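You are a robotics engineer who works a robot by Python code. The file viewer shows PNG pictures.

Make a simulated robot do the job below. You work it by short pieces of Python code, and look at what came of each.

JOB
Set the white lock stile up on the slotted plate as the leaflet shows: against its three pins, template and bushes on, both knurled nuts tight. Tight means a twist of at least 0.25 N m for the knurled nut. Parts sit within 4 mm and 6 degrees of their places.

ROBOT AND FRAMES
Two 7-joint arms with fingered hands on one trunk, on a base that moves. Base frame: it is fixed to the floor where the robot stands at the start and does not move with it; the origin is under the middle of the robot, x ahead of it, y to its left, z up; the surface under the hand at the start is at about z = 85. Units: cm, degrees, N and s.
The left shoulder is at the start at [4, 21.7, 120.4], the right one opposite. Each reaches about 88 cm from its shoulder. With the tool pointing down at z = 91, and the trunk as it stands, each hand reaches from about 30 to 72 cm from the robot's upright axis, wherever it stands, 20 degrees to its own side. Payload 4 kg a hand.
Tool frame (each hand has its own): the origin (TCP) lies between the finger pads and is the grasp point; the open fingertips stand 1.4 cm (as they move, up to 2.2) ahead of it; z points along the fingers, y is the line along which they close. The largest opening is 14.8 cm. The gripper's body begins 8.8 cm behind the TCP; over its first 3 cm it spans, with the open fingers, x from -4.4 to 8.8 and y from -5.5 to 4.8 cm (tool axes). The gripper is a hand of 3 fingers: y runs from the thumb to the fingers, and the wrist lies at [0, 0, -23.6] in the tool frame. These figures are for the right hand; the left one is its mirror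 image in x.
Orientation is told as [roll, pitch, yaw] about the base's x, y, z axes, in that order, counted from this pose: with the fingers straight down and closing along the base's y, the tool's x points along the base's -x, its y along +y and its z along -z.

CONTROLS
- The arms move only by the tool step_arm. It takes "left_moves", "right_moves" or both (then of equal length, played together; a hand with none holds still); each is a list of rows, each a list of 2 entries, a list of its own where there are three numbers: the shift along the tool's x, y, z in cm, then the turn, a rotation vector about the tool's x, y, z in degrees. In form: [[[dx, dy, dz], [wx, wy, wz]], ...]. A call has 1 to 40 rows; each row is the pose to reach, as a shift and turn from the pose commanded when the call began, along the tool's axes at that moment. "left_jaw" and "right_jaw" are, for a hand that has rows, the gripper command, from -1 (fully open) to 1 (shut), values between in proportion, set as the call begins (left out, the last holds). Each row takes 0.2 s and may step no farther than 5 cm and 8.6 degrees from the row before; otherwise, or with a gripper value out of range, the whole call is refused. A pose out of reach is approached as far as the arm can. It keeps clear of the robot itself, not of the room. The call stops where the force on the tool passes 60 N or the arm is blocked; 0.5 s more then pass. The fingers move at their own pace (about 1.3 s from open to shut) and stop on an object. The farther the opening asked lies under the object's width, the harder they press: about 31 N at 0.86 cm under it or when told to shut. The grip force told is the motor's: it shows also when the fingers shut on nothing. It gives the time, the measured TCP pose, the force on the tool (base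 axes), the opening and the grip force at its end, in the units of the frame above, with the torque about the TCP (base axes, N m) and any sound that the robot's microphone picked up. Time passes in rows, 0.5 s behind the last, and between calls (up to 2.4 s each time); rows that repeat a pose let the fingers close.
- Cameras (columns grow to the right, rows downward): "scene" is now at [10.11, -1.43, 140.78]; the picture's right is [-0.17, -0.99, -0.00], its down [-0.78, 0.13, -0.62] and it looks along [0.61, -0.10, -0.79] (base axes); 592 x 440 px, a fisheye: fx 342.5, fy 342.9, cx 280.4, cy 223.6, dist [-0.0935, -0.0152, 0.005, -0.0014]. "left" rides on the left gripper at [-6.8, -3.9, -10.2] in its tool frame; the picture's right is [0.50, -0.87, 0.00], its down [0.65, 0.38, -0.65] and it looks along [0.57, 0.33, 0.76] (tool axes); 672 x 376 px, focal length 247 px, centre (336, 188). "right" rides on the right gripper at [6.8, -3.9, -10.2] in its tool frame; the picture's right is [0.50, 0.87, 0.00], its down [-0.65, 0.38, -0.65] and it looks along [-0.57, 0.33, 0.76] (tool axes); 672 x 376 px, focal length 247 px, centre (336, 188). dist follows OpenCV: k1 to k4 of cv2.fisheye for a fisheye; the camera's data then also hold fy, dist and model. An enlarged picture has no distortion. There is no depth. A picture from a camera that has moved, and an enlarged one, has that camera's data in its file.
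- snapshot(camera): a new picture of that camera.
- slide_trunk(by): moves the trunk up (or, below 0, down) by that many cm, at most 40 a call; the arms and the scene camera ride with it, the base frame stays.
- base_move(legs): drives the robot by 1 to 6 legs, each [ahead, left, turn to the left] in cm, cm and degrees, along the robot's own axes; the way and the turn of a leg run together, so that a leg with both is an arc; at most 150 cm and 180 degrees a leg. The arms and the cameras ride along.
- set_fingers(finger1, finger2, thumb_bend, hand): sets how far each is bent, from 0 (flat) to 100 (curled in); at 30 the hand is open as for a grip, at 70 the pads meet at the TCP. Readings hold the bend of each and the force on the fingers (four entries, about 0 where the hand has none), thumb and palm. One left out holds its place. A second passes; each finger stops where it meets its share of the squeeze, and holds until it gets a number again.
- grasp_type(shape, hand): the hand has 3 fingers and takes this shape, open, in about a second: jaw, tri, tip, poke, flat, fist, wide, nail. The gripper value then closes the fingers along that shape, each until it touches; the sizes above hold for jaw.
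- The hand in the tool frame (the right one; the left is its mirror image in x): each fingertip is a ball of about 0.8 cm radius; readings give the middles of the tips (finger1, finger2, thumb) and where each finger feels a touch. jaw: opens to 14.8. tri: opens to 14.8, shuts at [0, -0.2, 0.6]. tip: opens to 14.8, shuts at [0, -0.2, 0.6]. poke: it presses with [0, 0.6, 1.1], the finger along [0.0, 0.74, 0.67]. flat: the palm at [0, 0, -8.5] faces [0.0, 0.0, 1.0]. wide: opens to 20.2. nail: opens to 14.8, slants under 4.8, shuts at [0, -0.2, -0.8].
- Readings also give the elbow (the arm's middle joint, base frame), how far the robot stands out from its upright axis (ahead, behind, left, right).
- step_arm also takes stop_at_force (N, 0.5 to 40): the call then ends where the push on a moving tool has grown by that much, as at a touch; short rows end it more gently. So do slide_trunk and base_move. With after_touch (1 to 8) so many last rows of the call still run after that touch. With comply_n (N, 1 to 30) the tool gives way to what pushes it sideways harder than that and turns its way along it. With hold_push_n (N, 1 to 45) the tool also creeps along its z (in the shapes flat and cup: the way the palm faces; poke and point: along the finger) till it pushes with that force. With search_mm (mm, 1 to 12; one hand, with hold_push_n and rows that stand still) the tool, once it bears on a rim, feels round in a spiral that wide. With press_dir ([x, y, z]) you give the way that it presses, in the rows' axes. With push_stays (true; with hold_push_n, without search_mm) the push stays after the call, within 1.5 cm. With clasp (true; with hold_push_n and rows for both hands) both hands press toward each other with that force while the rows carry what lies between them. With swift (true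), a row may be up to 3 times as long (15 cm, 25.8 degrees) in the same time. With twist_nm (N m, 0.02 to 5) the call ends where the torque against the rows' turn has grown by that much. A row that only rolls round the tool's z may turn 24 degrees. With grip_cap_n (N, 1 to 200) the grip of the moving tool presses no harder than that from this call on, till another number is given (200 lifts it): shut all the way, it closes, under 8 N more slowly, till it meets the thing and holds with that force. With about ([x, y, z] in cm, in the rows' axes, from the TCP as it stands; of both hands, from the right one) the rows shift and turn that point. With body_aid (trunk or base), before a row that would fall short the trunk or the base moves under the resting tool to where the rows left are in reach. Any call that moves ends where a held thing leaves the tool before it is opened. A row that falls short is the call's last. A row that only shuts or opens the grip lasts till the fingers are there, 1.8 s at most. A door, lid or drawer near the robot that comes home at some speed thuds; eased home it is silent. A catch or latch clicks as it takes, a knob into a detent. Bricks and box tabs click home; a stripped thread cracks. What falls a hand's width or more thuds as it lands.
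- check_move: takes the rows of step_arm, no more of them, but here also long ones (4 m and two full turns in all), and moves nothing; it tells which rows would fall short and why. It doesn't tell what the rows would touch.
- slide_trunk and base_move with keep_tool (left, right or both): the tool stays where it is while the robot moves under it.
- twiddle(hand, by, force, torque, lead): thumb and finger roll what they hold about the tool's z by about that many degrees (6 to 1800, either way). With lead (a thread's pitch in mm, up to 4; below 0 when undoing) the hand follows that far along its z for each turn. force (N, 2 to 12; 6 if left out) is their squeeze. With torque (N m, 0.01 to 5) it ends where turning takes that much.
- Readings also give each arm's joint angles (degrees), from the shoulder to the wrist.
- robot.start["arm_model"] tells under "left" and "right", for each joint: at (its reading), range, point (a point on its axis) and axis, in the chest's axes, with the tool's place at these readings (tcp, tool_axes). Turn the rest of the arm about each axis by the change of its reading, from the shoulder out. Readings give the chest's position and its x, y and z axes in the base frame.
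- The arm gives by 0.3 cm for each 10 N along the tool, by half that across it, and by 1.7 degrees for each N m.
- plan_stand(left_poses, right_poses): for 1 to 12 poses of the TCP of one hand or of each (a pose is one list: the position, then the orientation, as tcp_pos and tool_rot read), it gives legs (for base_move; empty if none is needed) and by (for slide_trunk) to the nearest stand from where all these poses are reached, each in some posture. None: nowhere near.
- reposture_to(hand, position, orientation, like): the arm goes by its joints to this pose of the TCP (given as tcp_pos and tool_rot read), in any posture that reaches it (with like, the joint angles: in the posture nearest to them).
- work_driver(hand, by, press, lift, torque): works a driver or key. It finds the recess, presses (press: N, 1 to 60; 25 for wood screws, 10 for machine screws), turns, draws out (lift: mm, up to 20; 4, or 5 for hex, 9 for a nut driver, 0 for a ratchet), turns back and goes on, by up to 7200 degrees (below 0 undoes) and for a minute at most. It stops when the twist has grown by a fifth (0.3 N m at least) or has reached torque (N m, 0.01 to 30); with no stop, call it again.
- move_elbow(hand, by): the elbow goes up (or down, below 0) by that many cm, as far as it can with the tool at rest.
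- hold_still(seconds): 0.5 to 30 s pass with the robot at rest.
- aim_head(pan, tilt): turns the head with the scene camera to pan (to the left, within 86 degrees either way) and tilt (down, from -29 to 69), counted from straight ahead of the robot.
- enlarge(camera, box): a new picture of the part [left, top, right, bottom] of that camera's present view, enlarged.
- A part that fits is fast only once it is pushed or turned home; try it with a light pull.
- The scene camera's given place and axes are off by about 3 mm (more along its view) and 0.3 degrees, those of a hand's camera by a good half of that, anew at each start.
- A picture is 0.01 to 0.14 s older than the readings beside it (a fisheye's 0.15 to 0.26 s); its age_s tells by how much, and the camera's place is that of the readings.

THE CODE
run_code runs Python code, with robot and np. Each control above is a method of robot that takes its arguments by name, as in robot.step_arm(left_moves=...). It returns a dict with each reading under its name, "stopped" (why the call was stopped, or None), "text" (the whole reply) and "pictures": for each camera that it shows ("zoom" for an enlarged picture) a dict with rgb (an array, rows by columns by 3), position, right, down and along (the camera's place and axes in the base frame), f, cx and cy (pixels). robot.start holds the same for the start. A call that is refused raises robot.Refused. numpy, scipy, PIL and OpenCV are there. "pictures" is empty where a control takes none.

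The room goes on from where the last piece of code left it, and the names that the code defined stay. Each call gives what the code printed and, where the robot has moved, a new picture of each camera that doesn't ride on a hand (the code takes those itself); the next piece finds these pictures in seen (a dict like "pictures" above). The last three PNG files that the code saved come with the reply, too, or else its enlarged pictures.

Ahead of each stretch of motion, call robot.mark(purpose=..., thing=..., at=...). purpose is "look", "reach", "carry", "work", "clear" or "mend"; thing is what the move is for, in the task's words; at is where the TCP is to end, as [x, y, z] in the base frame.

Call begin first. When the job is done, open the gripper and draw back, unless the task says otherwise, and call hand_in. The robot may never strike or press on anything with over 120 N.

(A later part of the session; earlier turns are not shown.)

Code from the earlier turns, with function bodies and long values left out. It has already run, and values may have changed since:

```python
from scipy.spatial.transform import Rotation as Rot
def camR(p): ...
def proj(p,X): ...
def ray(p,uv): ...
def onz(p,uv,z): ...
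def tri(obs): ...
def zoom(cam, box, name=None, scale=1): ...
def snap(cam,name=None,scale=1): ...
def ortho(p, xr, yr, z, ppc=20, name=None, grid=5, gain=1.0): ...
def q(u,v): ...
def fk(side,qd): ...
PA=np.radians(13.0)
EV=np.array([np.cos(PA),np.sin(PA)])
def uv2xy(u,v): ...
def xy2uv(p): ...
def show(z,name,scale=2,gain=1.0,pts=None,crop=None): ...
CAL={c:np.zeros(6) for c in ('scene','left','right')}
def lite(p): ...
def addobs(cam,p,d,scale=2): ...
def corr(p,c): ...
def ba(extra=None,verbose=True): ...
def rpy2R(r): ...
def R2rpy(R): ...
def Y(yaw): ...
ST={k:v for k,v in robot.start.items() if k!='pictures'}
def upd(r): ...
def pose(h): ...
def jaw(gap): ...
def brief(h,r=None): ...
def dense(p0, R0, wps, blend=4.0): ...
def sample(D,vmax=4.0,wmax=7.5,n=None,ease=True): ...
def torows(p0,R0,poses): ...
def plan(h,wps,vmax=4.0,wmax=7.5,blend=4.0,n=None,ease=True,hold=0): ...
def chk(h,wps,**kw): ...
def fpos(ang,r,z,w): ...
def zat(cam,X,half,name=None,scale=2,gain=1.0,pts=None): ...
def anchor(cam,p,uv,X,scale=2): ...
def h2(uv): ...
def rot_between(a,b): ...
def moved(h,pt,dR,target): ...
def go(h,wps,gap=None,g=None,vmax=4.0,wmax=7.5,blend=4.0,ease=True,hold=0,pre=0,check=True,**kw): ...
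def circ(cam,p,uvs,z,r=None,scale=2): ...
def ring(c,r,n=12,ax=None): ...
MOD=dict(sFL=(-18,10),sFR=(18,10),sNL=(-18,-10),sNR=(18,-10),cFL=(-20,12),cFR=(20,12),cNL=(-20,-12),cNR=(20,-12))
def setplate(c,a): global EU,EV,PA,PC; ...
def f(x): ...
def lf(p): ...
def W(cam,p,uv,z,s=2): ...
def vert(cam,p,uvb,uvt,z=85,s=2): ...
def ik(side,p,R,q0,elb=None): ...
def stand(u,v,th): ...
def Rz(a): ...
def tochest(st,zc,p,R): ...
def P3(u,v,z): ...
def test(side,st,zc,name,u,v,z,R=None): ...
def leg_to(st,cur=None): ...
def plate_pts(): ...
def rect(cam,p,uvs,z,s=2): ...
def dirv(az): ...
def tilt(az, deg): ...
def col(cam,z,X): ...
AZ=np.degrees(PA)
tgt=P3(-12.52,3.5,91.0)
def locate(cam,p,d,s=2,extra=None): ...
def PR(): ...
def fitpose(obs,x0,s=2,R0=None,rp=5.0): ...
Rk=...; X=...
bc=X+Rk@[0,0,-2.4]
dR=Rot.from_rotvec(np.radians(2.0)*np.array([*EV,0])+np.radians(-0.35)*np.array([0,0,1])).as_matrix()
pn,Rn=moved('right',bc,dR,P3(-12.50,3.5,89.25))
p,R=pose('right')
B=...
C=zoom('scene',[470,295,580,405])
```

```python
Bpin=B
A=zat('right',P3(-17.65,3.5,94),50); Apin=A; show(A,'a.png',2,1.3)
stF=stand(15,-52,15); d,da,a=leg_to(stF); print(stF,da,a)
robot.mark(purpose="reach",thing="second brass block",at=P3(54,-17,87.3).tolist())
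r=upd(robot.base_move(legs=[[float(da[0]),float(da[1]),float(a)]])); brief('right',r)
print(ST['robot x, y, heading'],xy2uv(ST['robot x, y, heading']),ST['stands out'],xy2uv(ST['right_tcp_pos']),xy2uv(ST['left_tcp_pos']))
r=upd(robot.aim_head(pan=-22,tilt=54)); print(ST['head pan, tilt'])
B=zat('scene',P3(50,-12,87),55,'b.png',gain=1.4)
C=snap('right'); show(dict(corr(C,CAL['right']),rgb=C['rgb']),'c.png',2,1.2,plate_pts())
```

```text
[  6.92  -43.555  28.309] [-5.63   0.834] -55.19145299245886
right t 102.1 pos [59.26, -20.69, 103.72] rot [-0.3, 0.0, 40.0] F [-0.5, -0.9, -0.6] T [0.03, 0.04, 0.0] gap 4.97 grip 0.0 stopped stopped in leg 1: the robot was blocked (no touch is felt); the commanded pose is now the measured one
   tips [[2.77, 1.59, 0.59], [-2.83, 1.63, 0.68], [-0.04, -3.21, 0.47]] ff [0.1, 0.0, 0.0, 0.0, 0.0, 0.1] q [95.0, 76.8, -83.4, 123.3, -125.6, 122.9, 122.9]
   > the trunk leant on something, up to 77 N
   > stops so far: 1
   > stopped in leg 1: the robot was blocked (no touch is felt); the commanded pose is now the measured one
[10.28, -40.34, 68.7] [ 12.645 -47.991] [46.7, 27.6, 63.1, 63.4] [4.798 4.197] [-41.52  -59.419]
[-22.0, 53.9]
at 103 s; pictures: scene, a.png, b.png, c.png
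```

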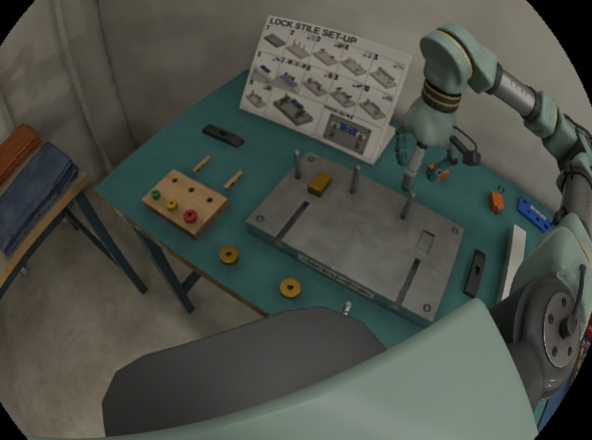

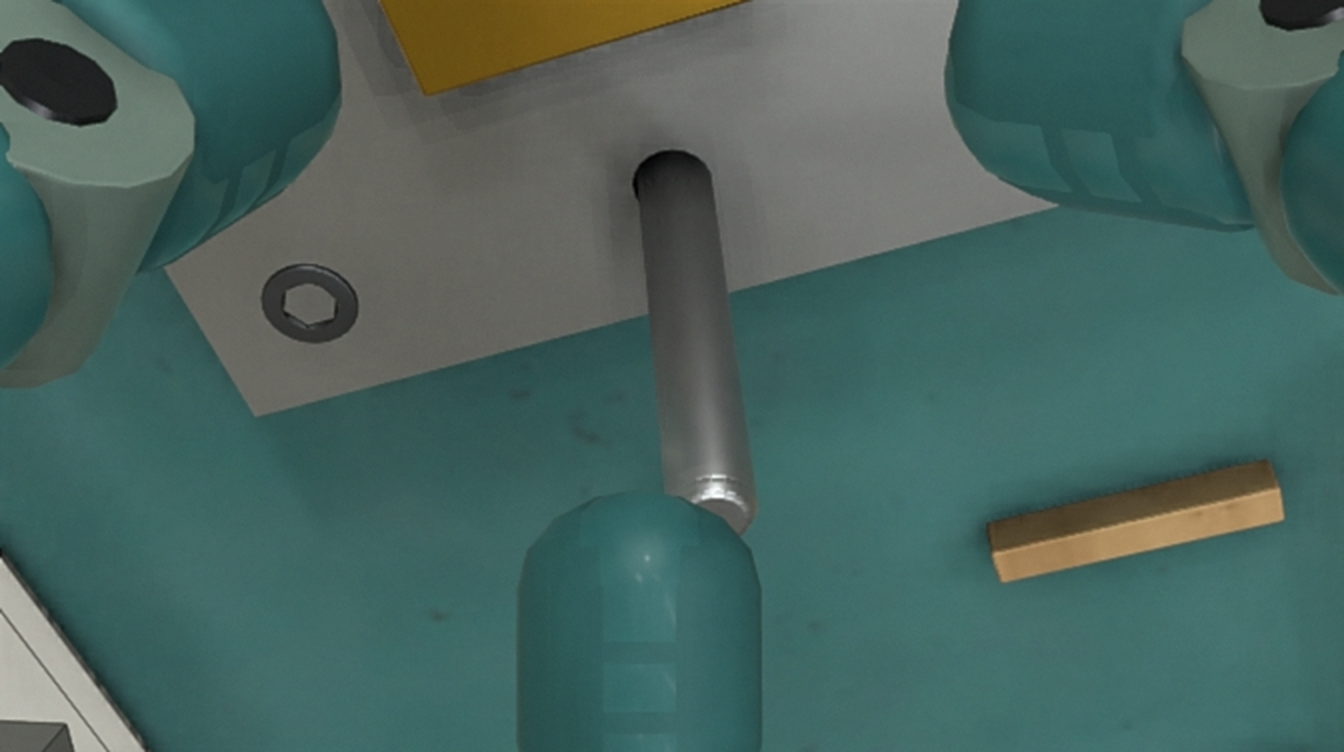

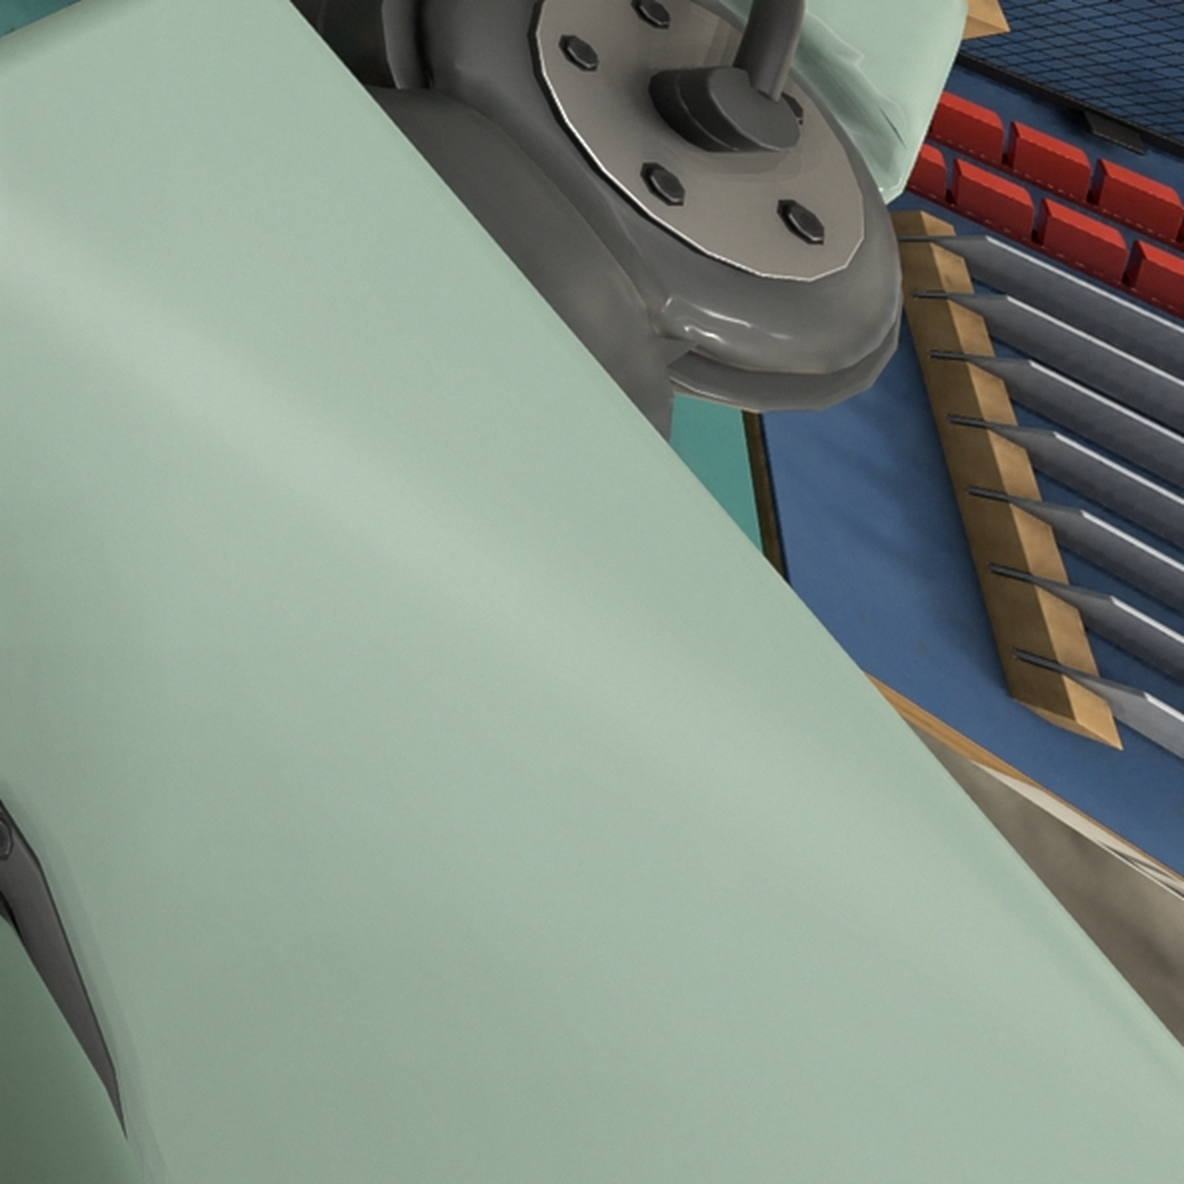

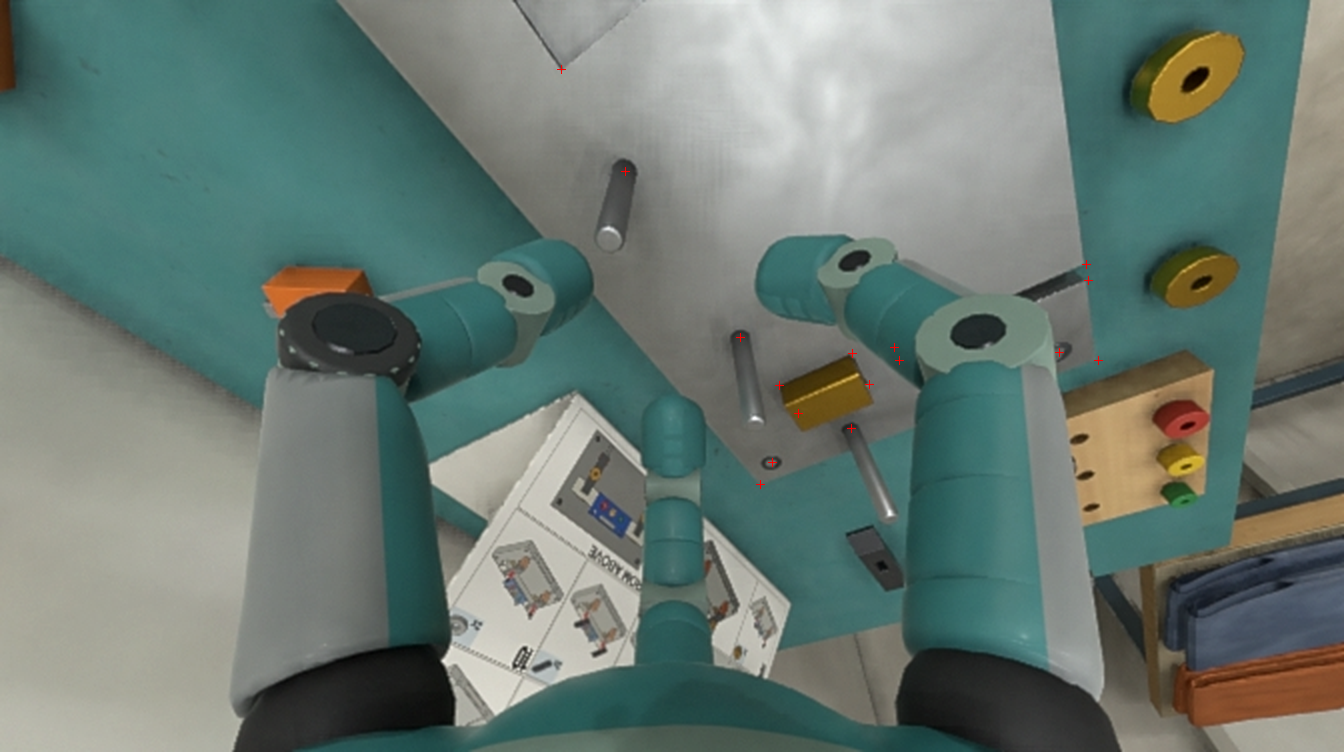

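```python
def gap_table(st):
    th=st[2]-np.degrees(PA); c=[Rz(st[2])[:2,:2]@np.array(x)+st[:2] for x in [(21.5,15.5),(21.5,-15.5),(-16,-15.5),(-16,15.5)]]
    return -24.4-max(xy2uv(x)[1] for x in c)
def legs_gap(legs):
    st=np.array(ST['robot x, y, heading'],float); g=[]
    for l in legs:
        gg=[]
        for i in range(50):
            st=st+np.array([*(Rz(st[2]+l[2]/100)[:2,:2]@np.array(l[:2])/50),l[2]/50]); gg.append(gap_table(st))
        g.append((round(min(gg),1),round(gg[-1],1)))
    return g,xy2uv(st),st[2]-np.degrees(PA)
def mklegs(stands):
    cur=np.array(ST['robot x, y, heading'],float); out=[]
    for s in stands:
        s=np.array(s,float)
        d,da,a=leg_to(s,cur); out.append([round(float(da[0]),2),round(float(da[1]),2),round(float(a),2)]); cur=s
    print(out,legs_gap(out)); return out
def drive(legs,**kw):
    r=upd(robot.base_move(legs=legs,**kw)); brief('right',r)
    print(ST['robot x, y, heading'],xy2uv(ST['robot x, y, heading']),'th',round(ST['robot x, y, heading'][2]-np.degrees(PA),1),'gap',round(gap_table(np.array(ST['robot x, y, heading'])),1),'R',xy2uv(ST['right_tcp_pos']),'L',xy2uv(ST['left_tcp_pos'])); return r
th=ST['robot x, y, heading'][2]-np.degrees(PA)
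legs=mklegs([stand(14,-54,th),stand(16,-54,15)])
robot.mark(purpose="mend",thing="stand clear of the table, for the second brass block",at=P3(42,-5,103.7).tolist())
r=drive(legs)
B=zat('scene',P3(50,-12,87),55,'b.png',gain=1.4)
C=snap('right'); show(dict(corr(C,CAL['right']),rgb=C['rgb']),'c.png',2,1.2,plate_pts())
```

```text
[[-4.54, 4.17, 0.0], [-1.18, -1.67, -40.39]] ([(np.float64(-1.3), np.float64(4.6)), (np.float64(2.9), np.float64(4.8))], array([ 16.006, -54.001]), np.float64(15.001452992458855))
right t 106.4 pos [55.18, -61.63, 103.6] rot [-0.2, 0.0, -0.2] F [0.0, -0.1, 0.3] T [0.0, 0.02, 0.01] gap 4.97 grip 0.1 stopped None
   tips [[2.77, 1.59, 0.59], [-2.83, 1.63, 0.68], [-0.04, -3.21, 0.47]] ff [0.1, 0.0, 0.0, 0.1, 0.0, 0.1] q [95.0, 76.8, -83.4, 123.3, -125.6, 122.9, 122.9]
   > stops so far: 1
[4.51, -45.38, 28.7] [ 16.221 -54.766] th 15.4 gap 5.5 R [43.699 -9.197] L [-32.675 -27.847]
at 106 s; pictures: scene, b.png, c.png
```

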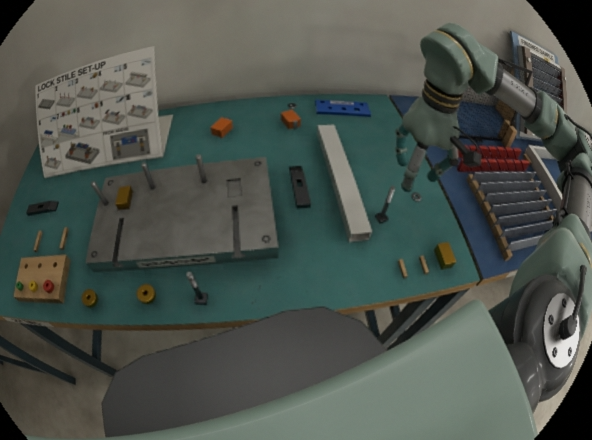

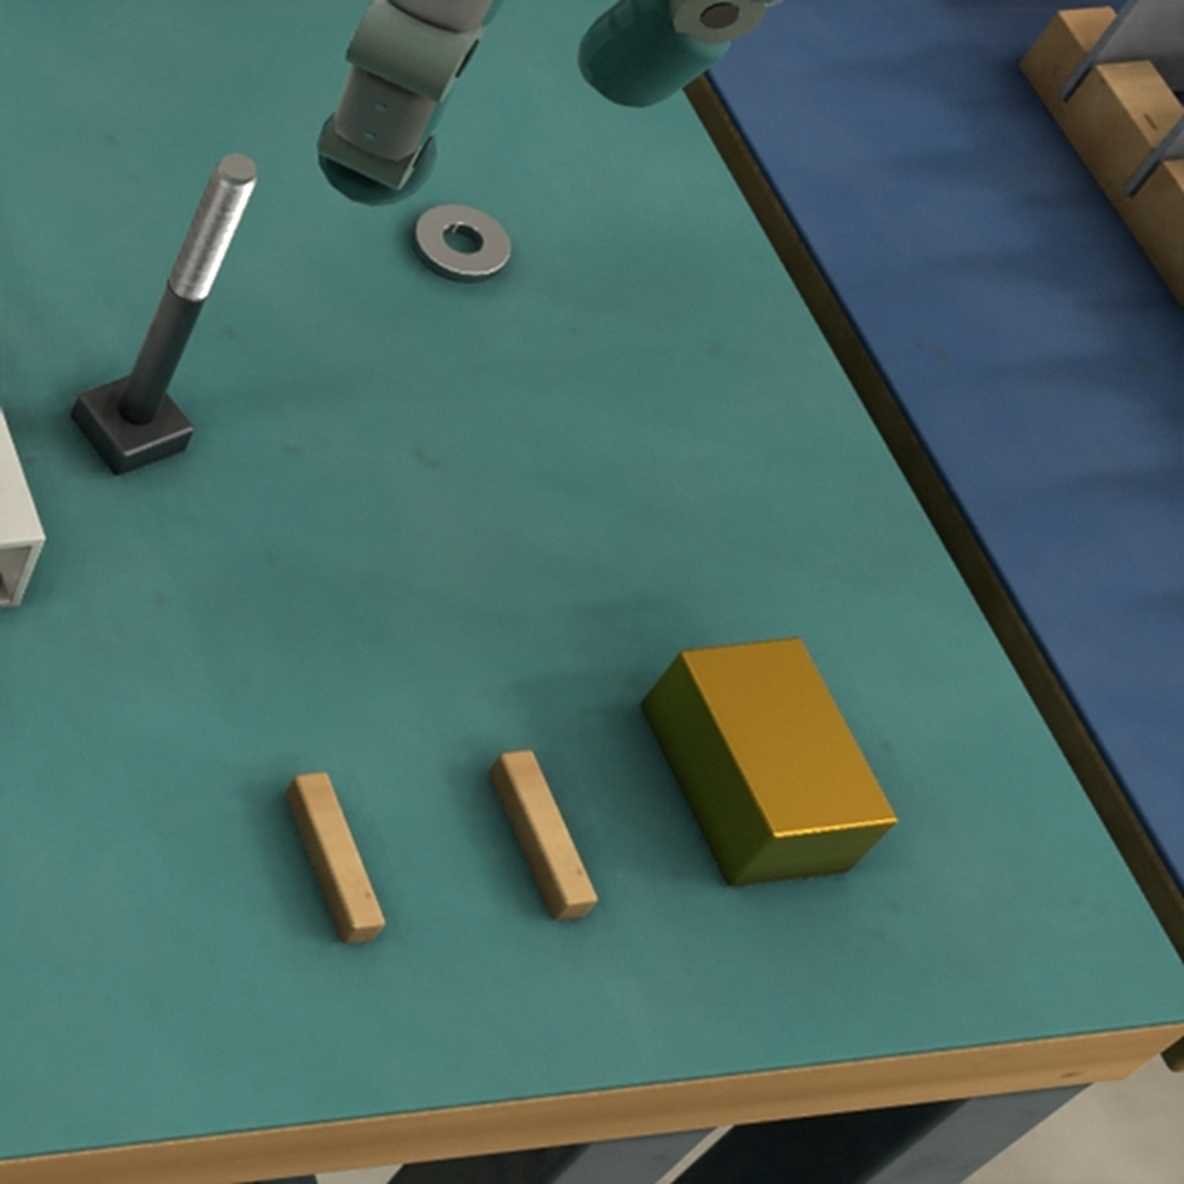

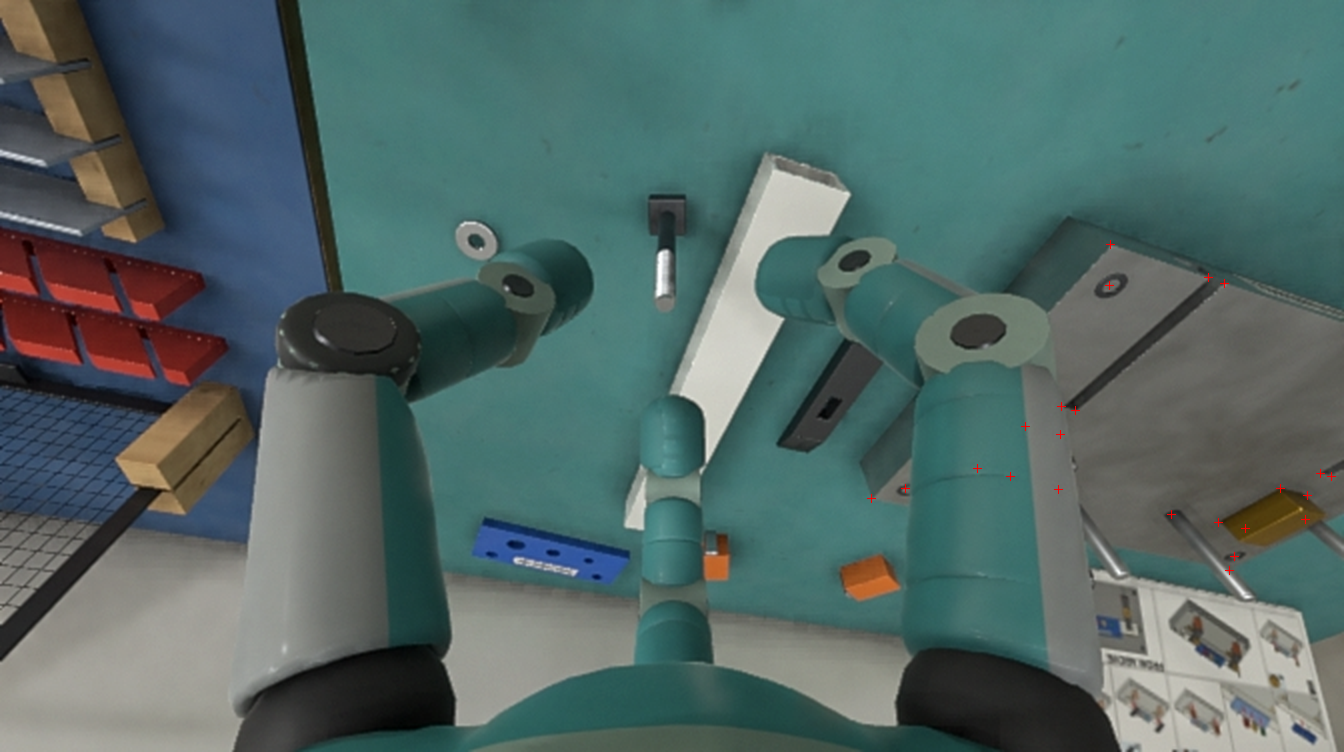

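```python
cb,azb=rect('scene',B,[(774,835),(898,822),(802,638),(682,652)],87.4)
print(vert('scene',B,(728,885),(774,835)))
print('washR',W('scene',B,(463,238),85.3),vert('scene',B,(118,474),(121,456)))
BR_=B
print('boltR top',tri([(corr(B,CAL['scene']),h2((237,168))),(corr(C,CAL['right']),h2((665,304)))]))
Zs1=zat('scene',P3(9,-15,88),50,'a.png',gain=1.5,pts=plate_pts())
Zs2=zat('scene',P3(-12,-10,88),40,'b.png',gain=1.5,pts=plate_pts())
Zs3=zat('scene',P3(37,33,86),50,'c.png',gain=1.5)
```

```text
rect c [ 49.976 -73.845  87.4  ] [ 54.388 -17.073] len 4.91 az 13.5 wid 2.95 az -76.4
(array([ 52.93, -19.53]), np.float64(87.42))
washR [53.88 -0.05 85.3 ] (array([42.34, -6.47]), np.float64(85.72))
boltR top (array([ 58.851, -59.964,  95.184]), [0.01, 0.01])
at 106 s; pictures: a.png, b.png, c.png
```

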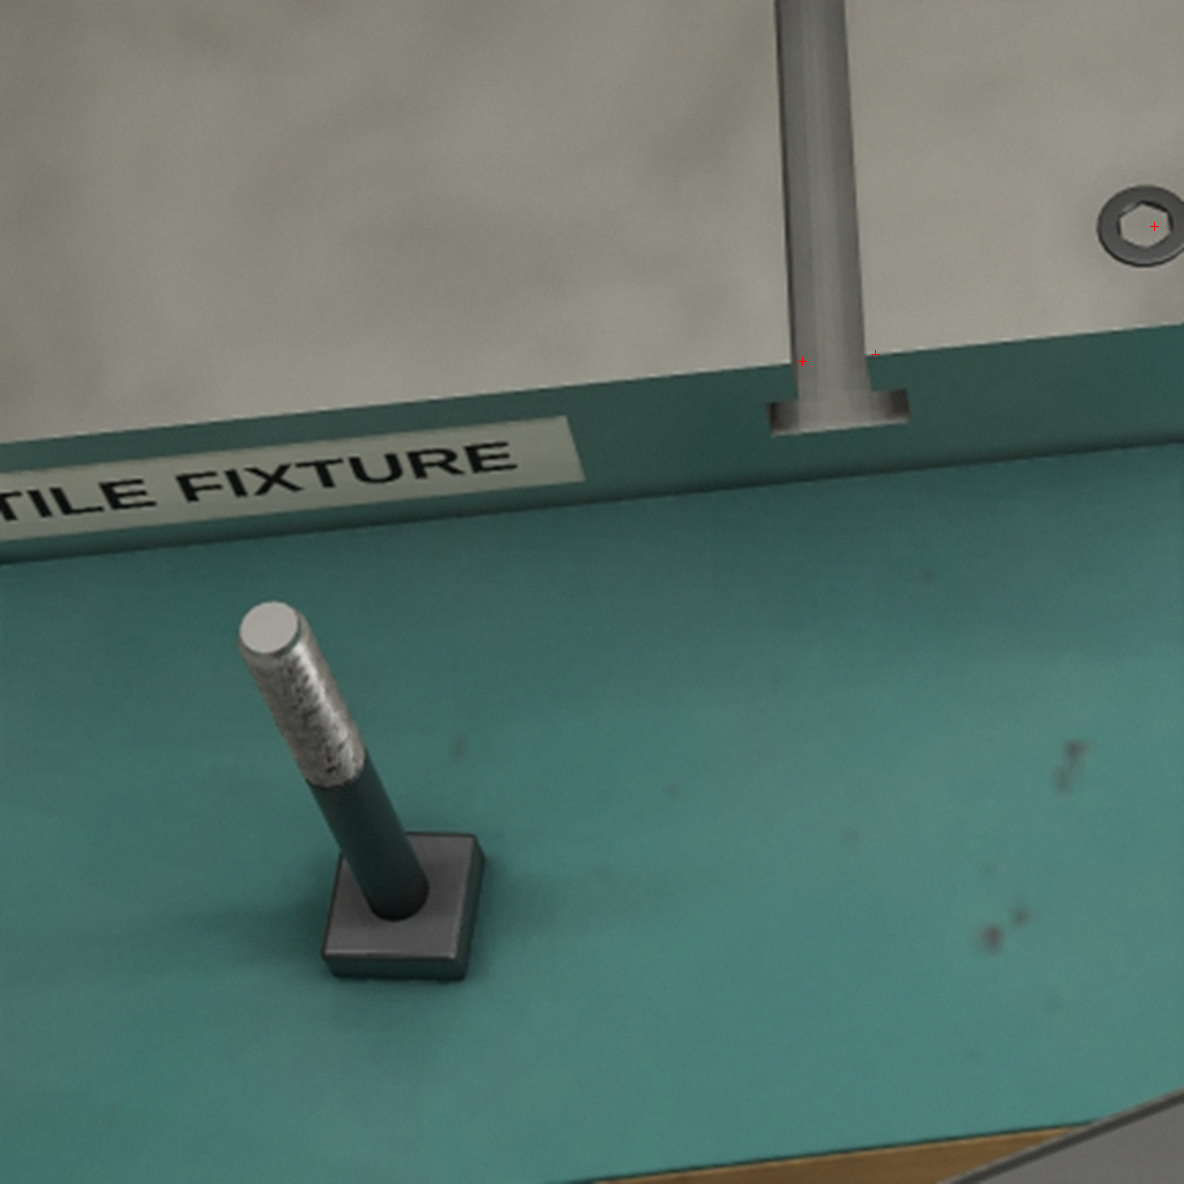

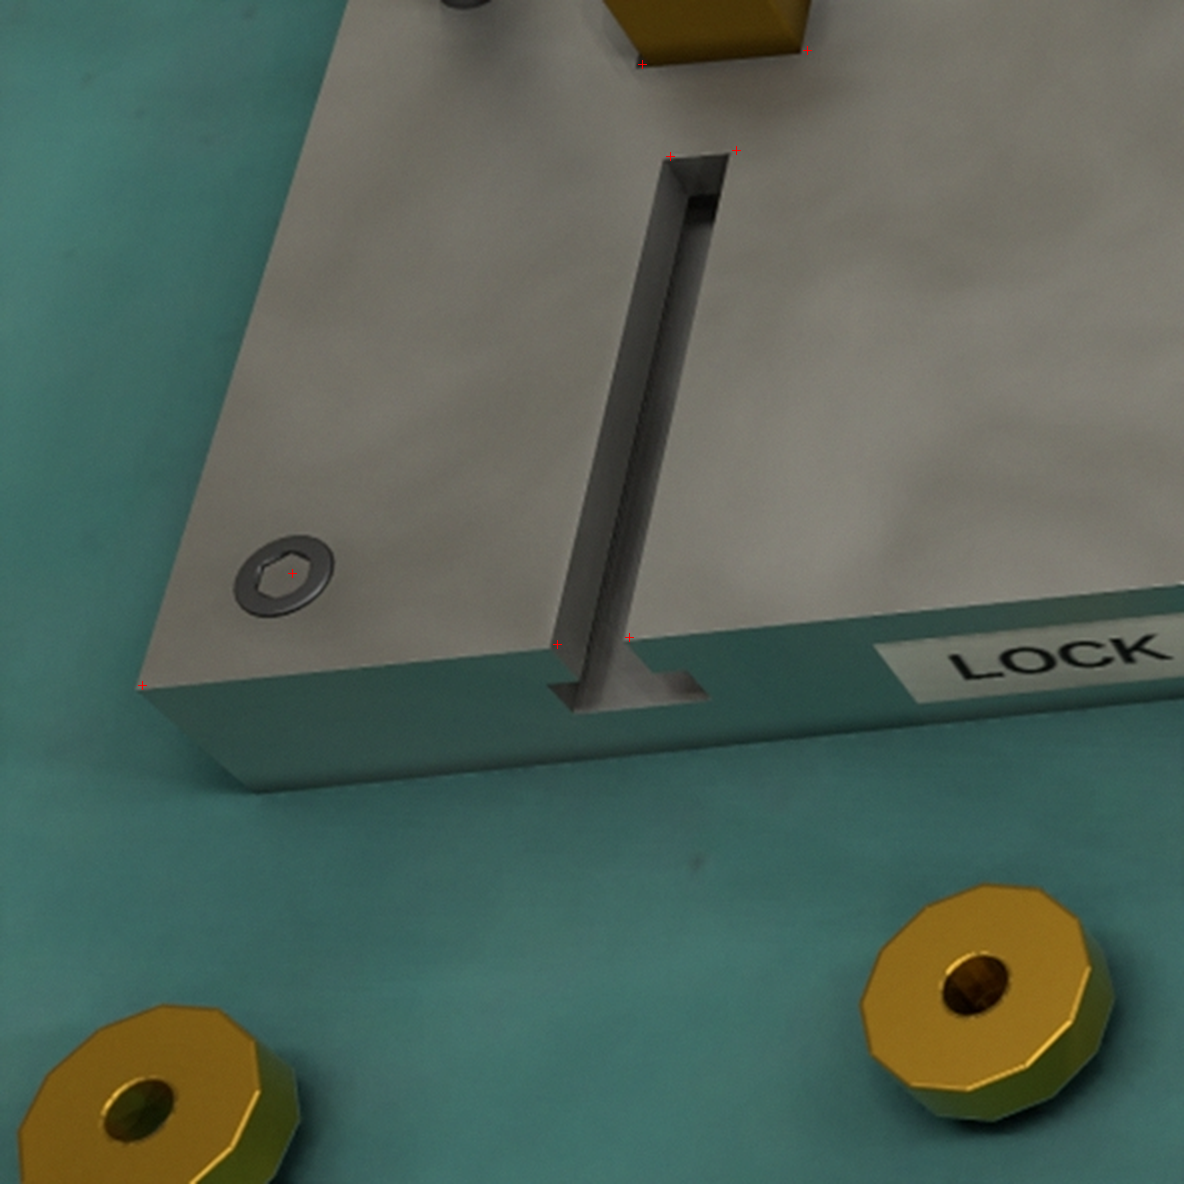

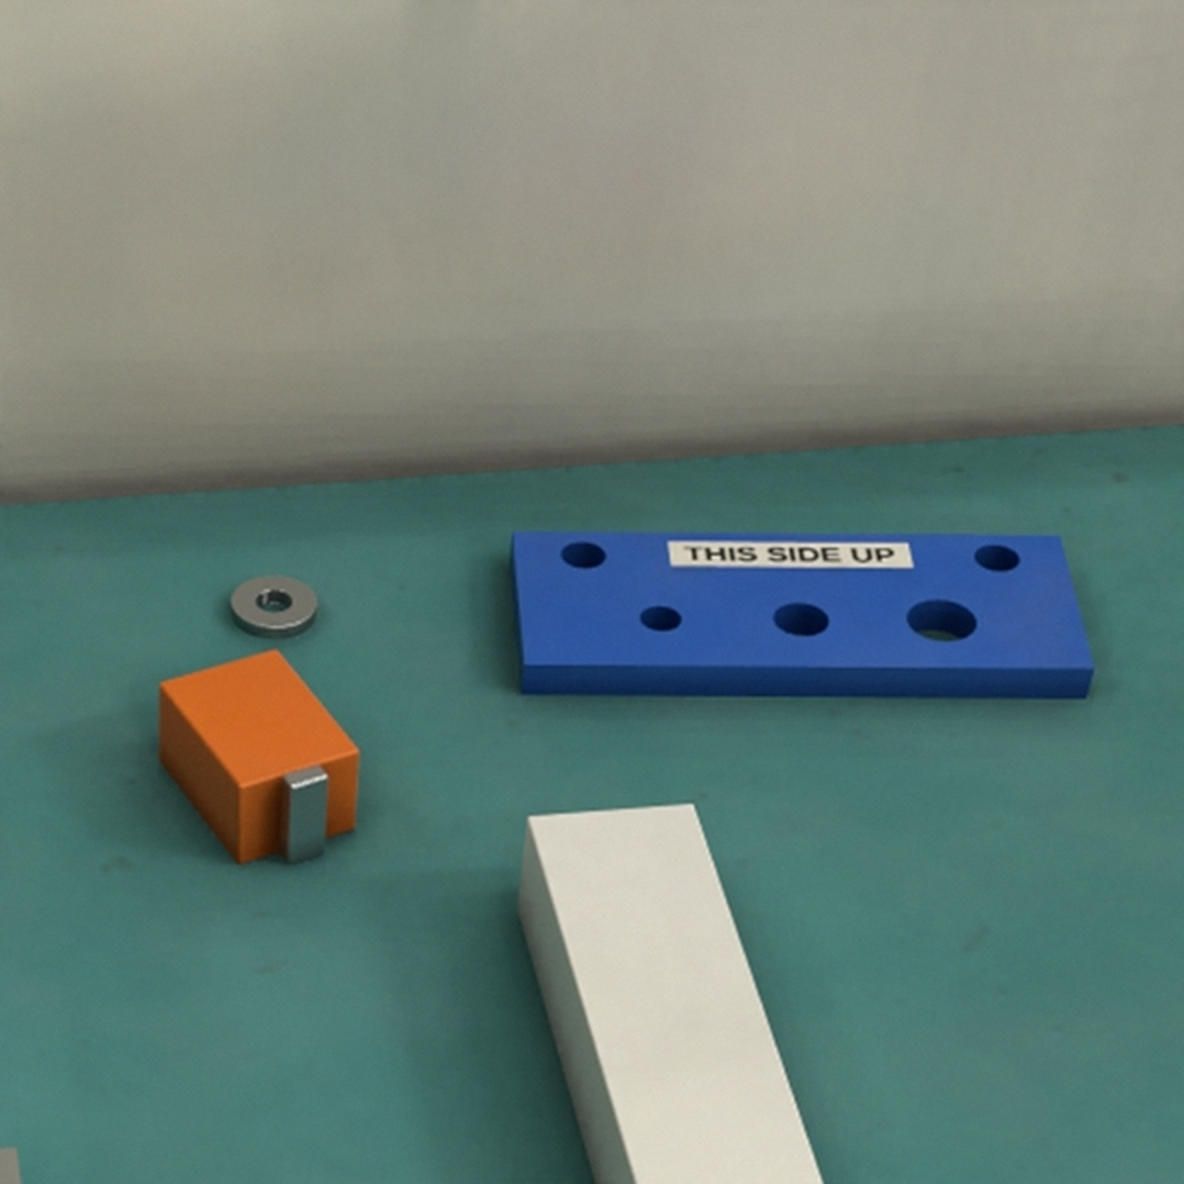

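```python
print('stick',W('scene',BR_,(532,752),85.8),W('scene',BR_,(597,900),85.8))
azb=13.5; Rb=Y(azb+90)
pg=np.array([cb[0],cb[1],87.15])+0.7*dirv(azb)
robot.mark(purpose="reach",thing="second brass block",at=pg.tolist())
wps=[(pg+[0,0,12],Rb),(pg+[0,0,4.5],None)]
chk('right',wps+[(pg,None)])
r=go('right',wps,gap=5.2,wmax=8)
A=zat('right',cb,90,'a.png',gain=1.3)
```

```text
stick [ 49.3  -16.01  85.8 ] [ 49.28 -19.9   85.8 ]
19 every row is in reach
right fingertips at the last pose, as now bent (base frame): [[49.9, -76.9, 86.5], [48.5, -71.5, 86.5], [53.9, -73.1, 86.6]]
right t 110.2 pos [50.72, -73.92, 91.67] rot [0.3, 0.2, 103.7] F [0.1, 0.0, -0.4] T [0.0, -0.01, 0.0] gap 5.06 grip 0.1 stopped None
   tips [[3.08, 1.67, 0.63], [-2.95, 1.71, 0.55], [0.07, -3.46, 0.58]] ff [0.0, 0.0, 0.1, 0.1, 0.0, 0.0] q [85.5, 98.6, -98.7, 128.1, -126.3, 95.0, 16.3]
   > right joints allow a turn about the tool's z of: [160.0, -190.0]
   > stops so far: 1
at 110 s; pictures: scene, a.png
```

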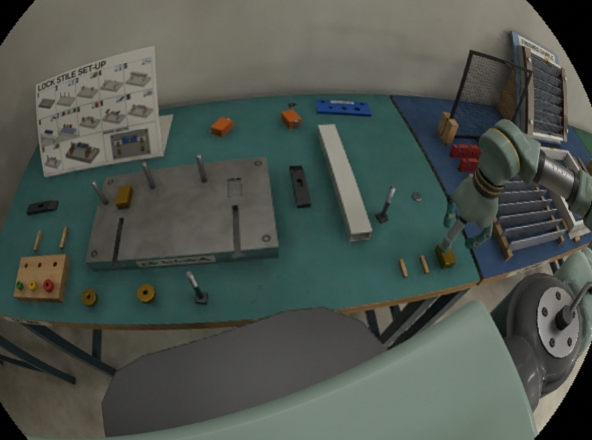

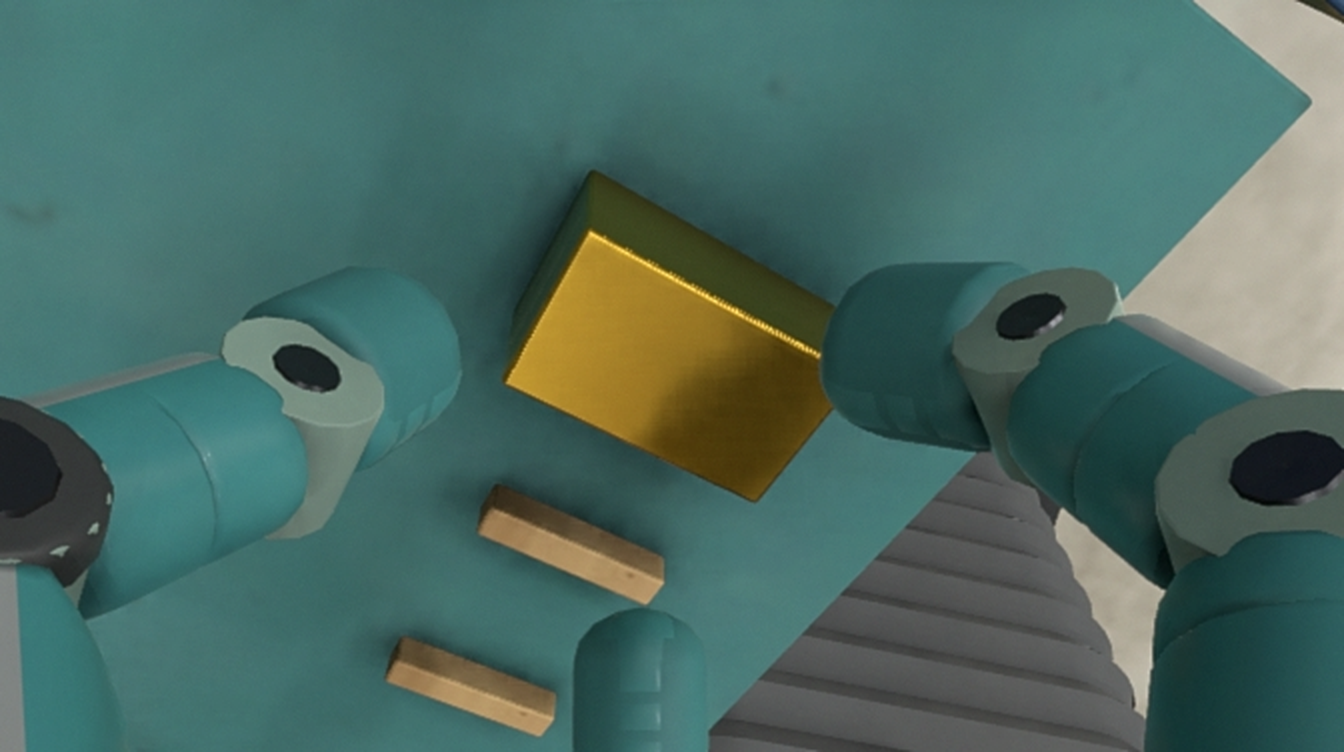

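```python
cA=corr(A,CAL['right'])
m=(onz(cA,h2((590,232)),87.4)+onz(cA,h2((756,502)),87.4))/2; print(m-cb)
pg2=pg+(m-cb)*0.7
r=go('right',[(pg2+[0,0,2],Rb),(pg2,None)],vmax=1.5,blend=1)
A0=zoom('right',[200,50,480,260]); c=col('right',A0,cb); print(c)
if c[0]>c[2]*1.5:
    r=go('right',[],gap=3.1,pre=2)
A1=zoom('right',[200,50,480,260]); show(A1,'b.png',2,1.3)
```

```text
[-0.084 -0.067  0.   ]
right t 111.8 pos [50.68, -73.67, 87.04] rot [-0.3, 0.1, 103.2] F [0.3, 0.3, -0.7] T [-0.06, 0.0, 0.01] gap 5.06 grip 0.0 stopped None
   tips [[3.08, 1.67, 0.63], [-2.95, 1.71, 0.55], [0.07, -3.46, 0.58]] ff [0.0, 0.0, 0.0, 0.0, 0.1, 0.0] q [81.3, 96.2, -104.6, 126.4, -128.1, 83.8, 23.5]
   > right joints allow a turn about the tool's z of: [150.0, -190.0]
   > stops so far: 1
[78.878 62.531 17.143]
right t 113.2 pos [50.69, -73.68, 87.01] rot [-0.3, 0.1, 103.3] F [1.2, 0.4, 0.6] T [-0.03, -0.01, 0.0] gap 3.31 grip 7.9 stopped None
   tips [[2.02, 1.04, 0.52], [-2.09, 0.99, 0.47], [-0.03, -2.07, 0.56]] ff [7.7, 7.4, 0.1, 0.1, 5.2, 0.1] q [81.3, 96.2, -104.6, 126.4, -128.2, 83.8, 23.5]
   > right_mean force: [0.38, -0.16, 0.23]
   > right_touch: [[1.47, 1.06, 0.45], [-1.49, 0.98, 0.51], [0.05, -1.54, 0.52]]
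   > right joints allow a turn about the tool's z of: [150.0, -190.0]
   > stops so far: 1
at 113 s; pictures: scene, b.png
```

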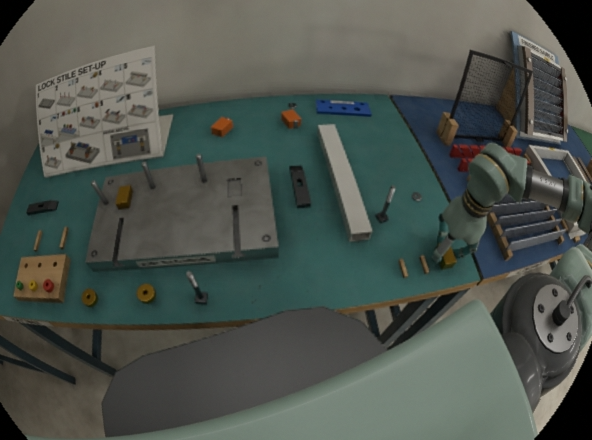

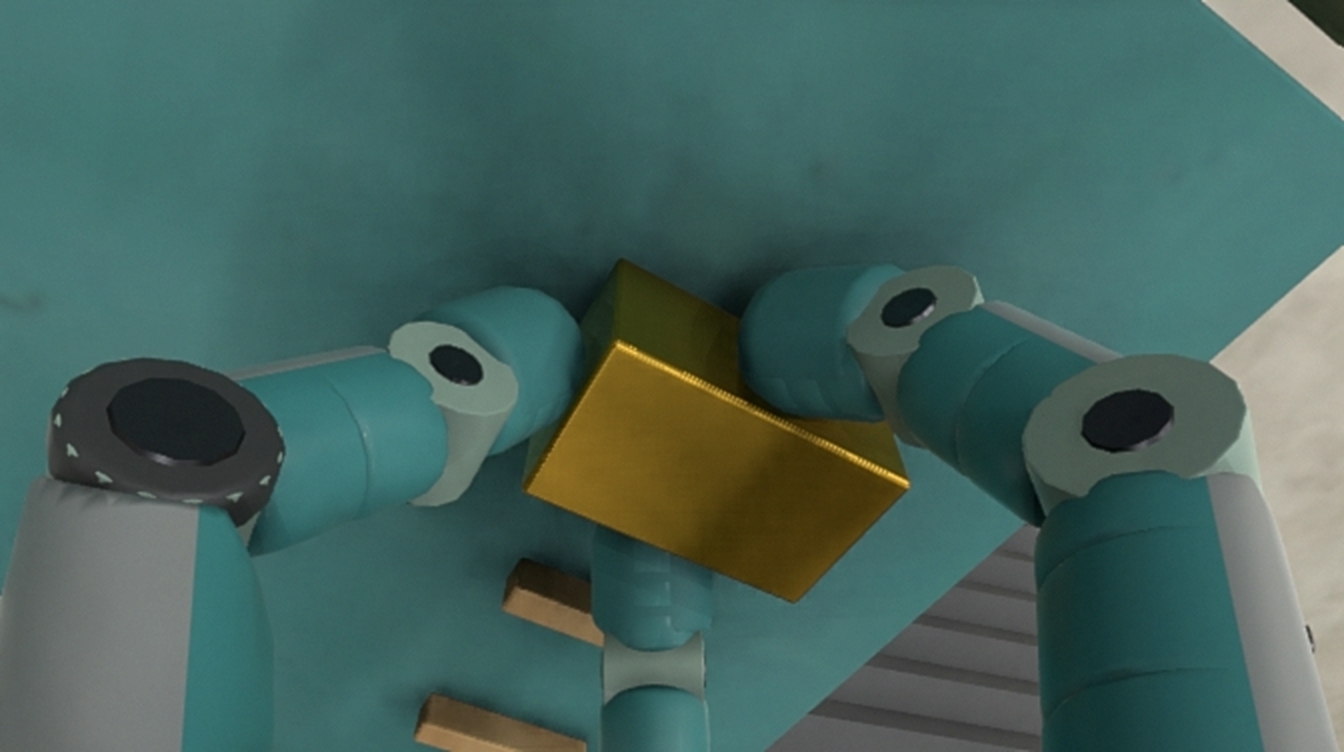

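```python
cen,azk=rect('right',A1,[(794,603),(910,486),(618,343),(524,491)],87.4)
tgt=P3(12.52,3.5,91.0)
pn,Rn=moved('right',cen,Rz(AZ-azk),tgt); print(pn,xy2uv(pn),R2rpy(Rn))
robot.mark(purpose="carry",thing="second brass block",at=pn.tolist())
p,R=pose('right')
r=go('right',[(p+[0,0,12.5],None),(P3(30,-3,100),Rn),(pn+[0,0,7],None),(pn+[0,0,2.2],None)],gap=2.7,pre=1,vmax=3.5,blend=4)
A=zat('right',tgt+[0,0,1],100,'a.png',gain=1.3)
B=zat('scene',tgt+[0,0,1],40,'b.png',gain=1.4)
```

```text
rect c [ 49.753 -73.963  87.4  ] [ 54.452 -17.318] len 4.84 az 13.4 wid 2.9 az -76.9
[ 61.297 -28.085  90.61 ] [12.462  4.477] [ -0.3     0.1   103.169]
right t 118.8 pos [61.29, -28.03, 93.23] rot [-0.3, -0.2, 103.2] F [-0.2, 0.8, -3.3] T [0.03, -0.04, 0.03] gap 3.16 grip 17.9 stopped None
   tips [[1.87, 1.09, 0.52], [-2.02, 1.08, 0.53], [0.03, -1.87, 0.43]] ff [18.0, 17.9, 0.1, 0.0, 5.2, 0.1] q [84.6, 22.9, -88.7, 78.2, -128.8, 106.2, 36.8]
   > right_touch: [[1.49, 1.04, 0.56], [-1.48, 1.04, 0.53], [0.02, -1.33, 0.43]]
   > right joints allow a turn about the tool's z of: [150.0, -210.0]
   > stops so far: 1
at 119 s; pictures: scene, a.png, b.png
```

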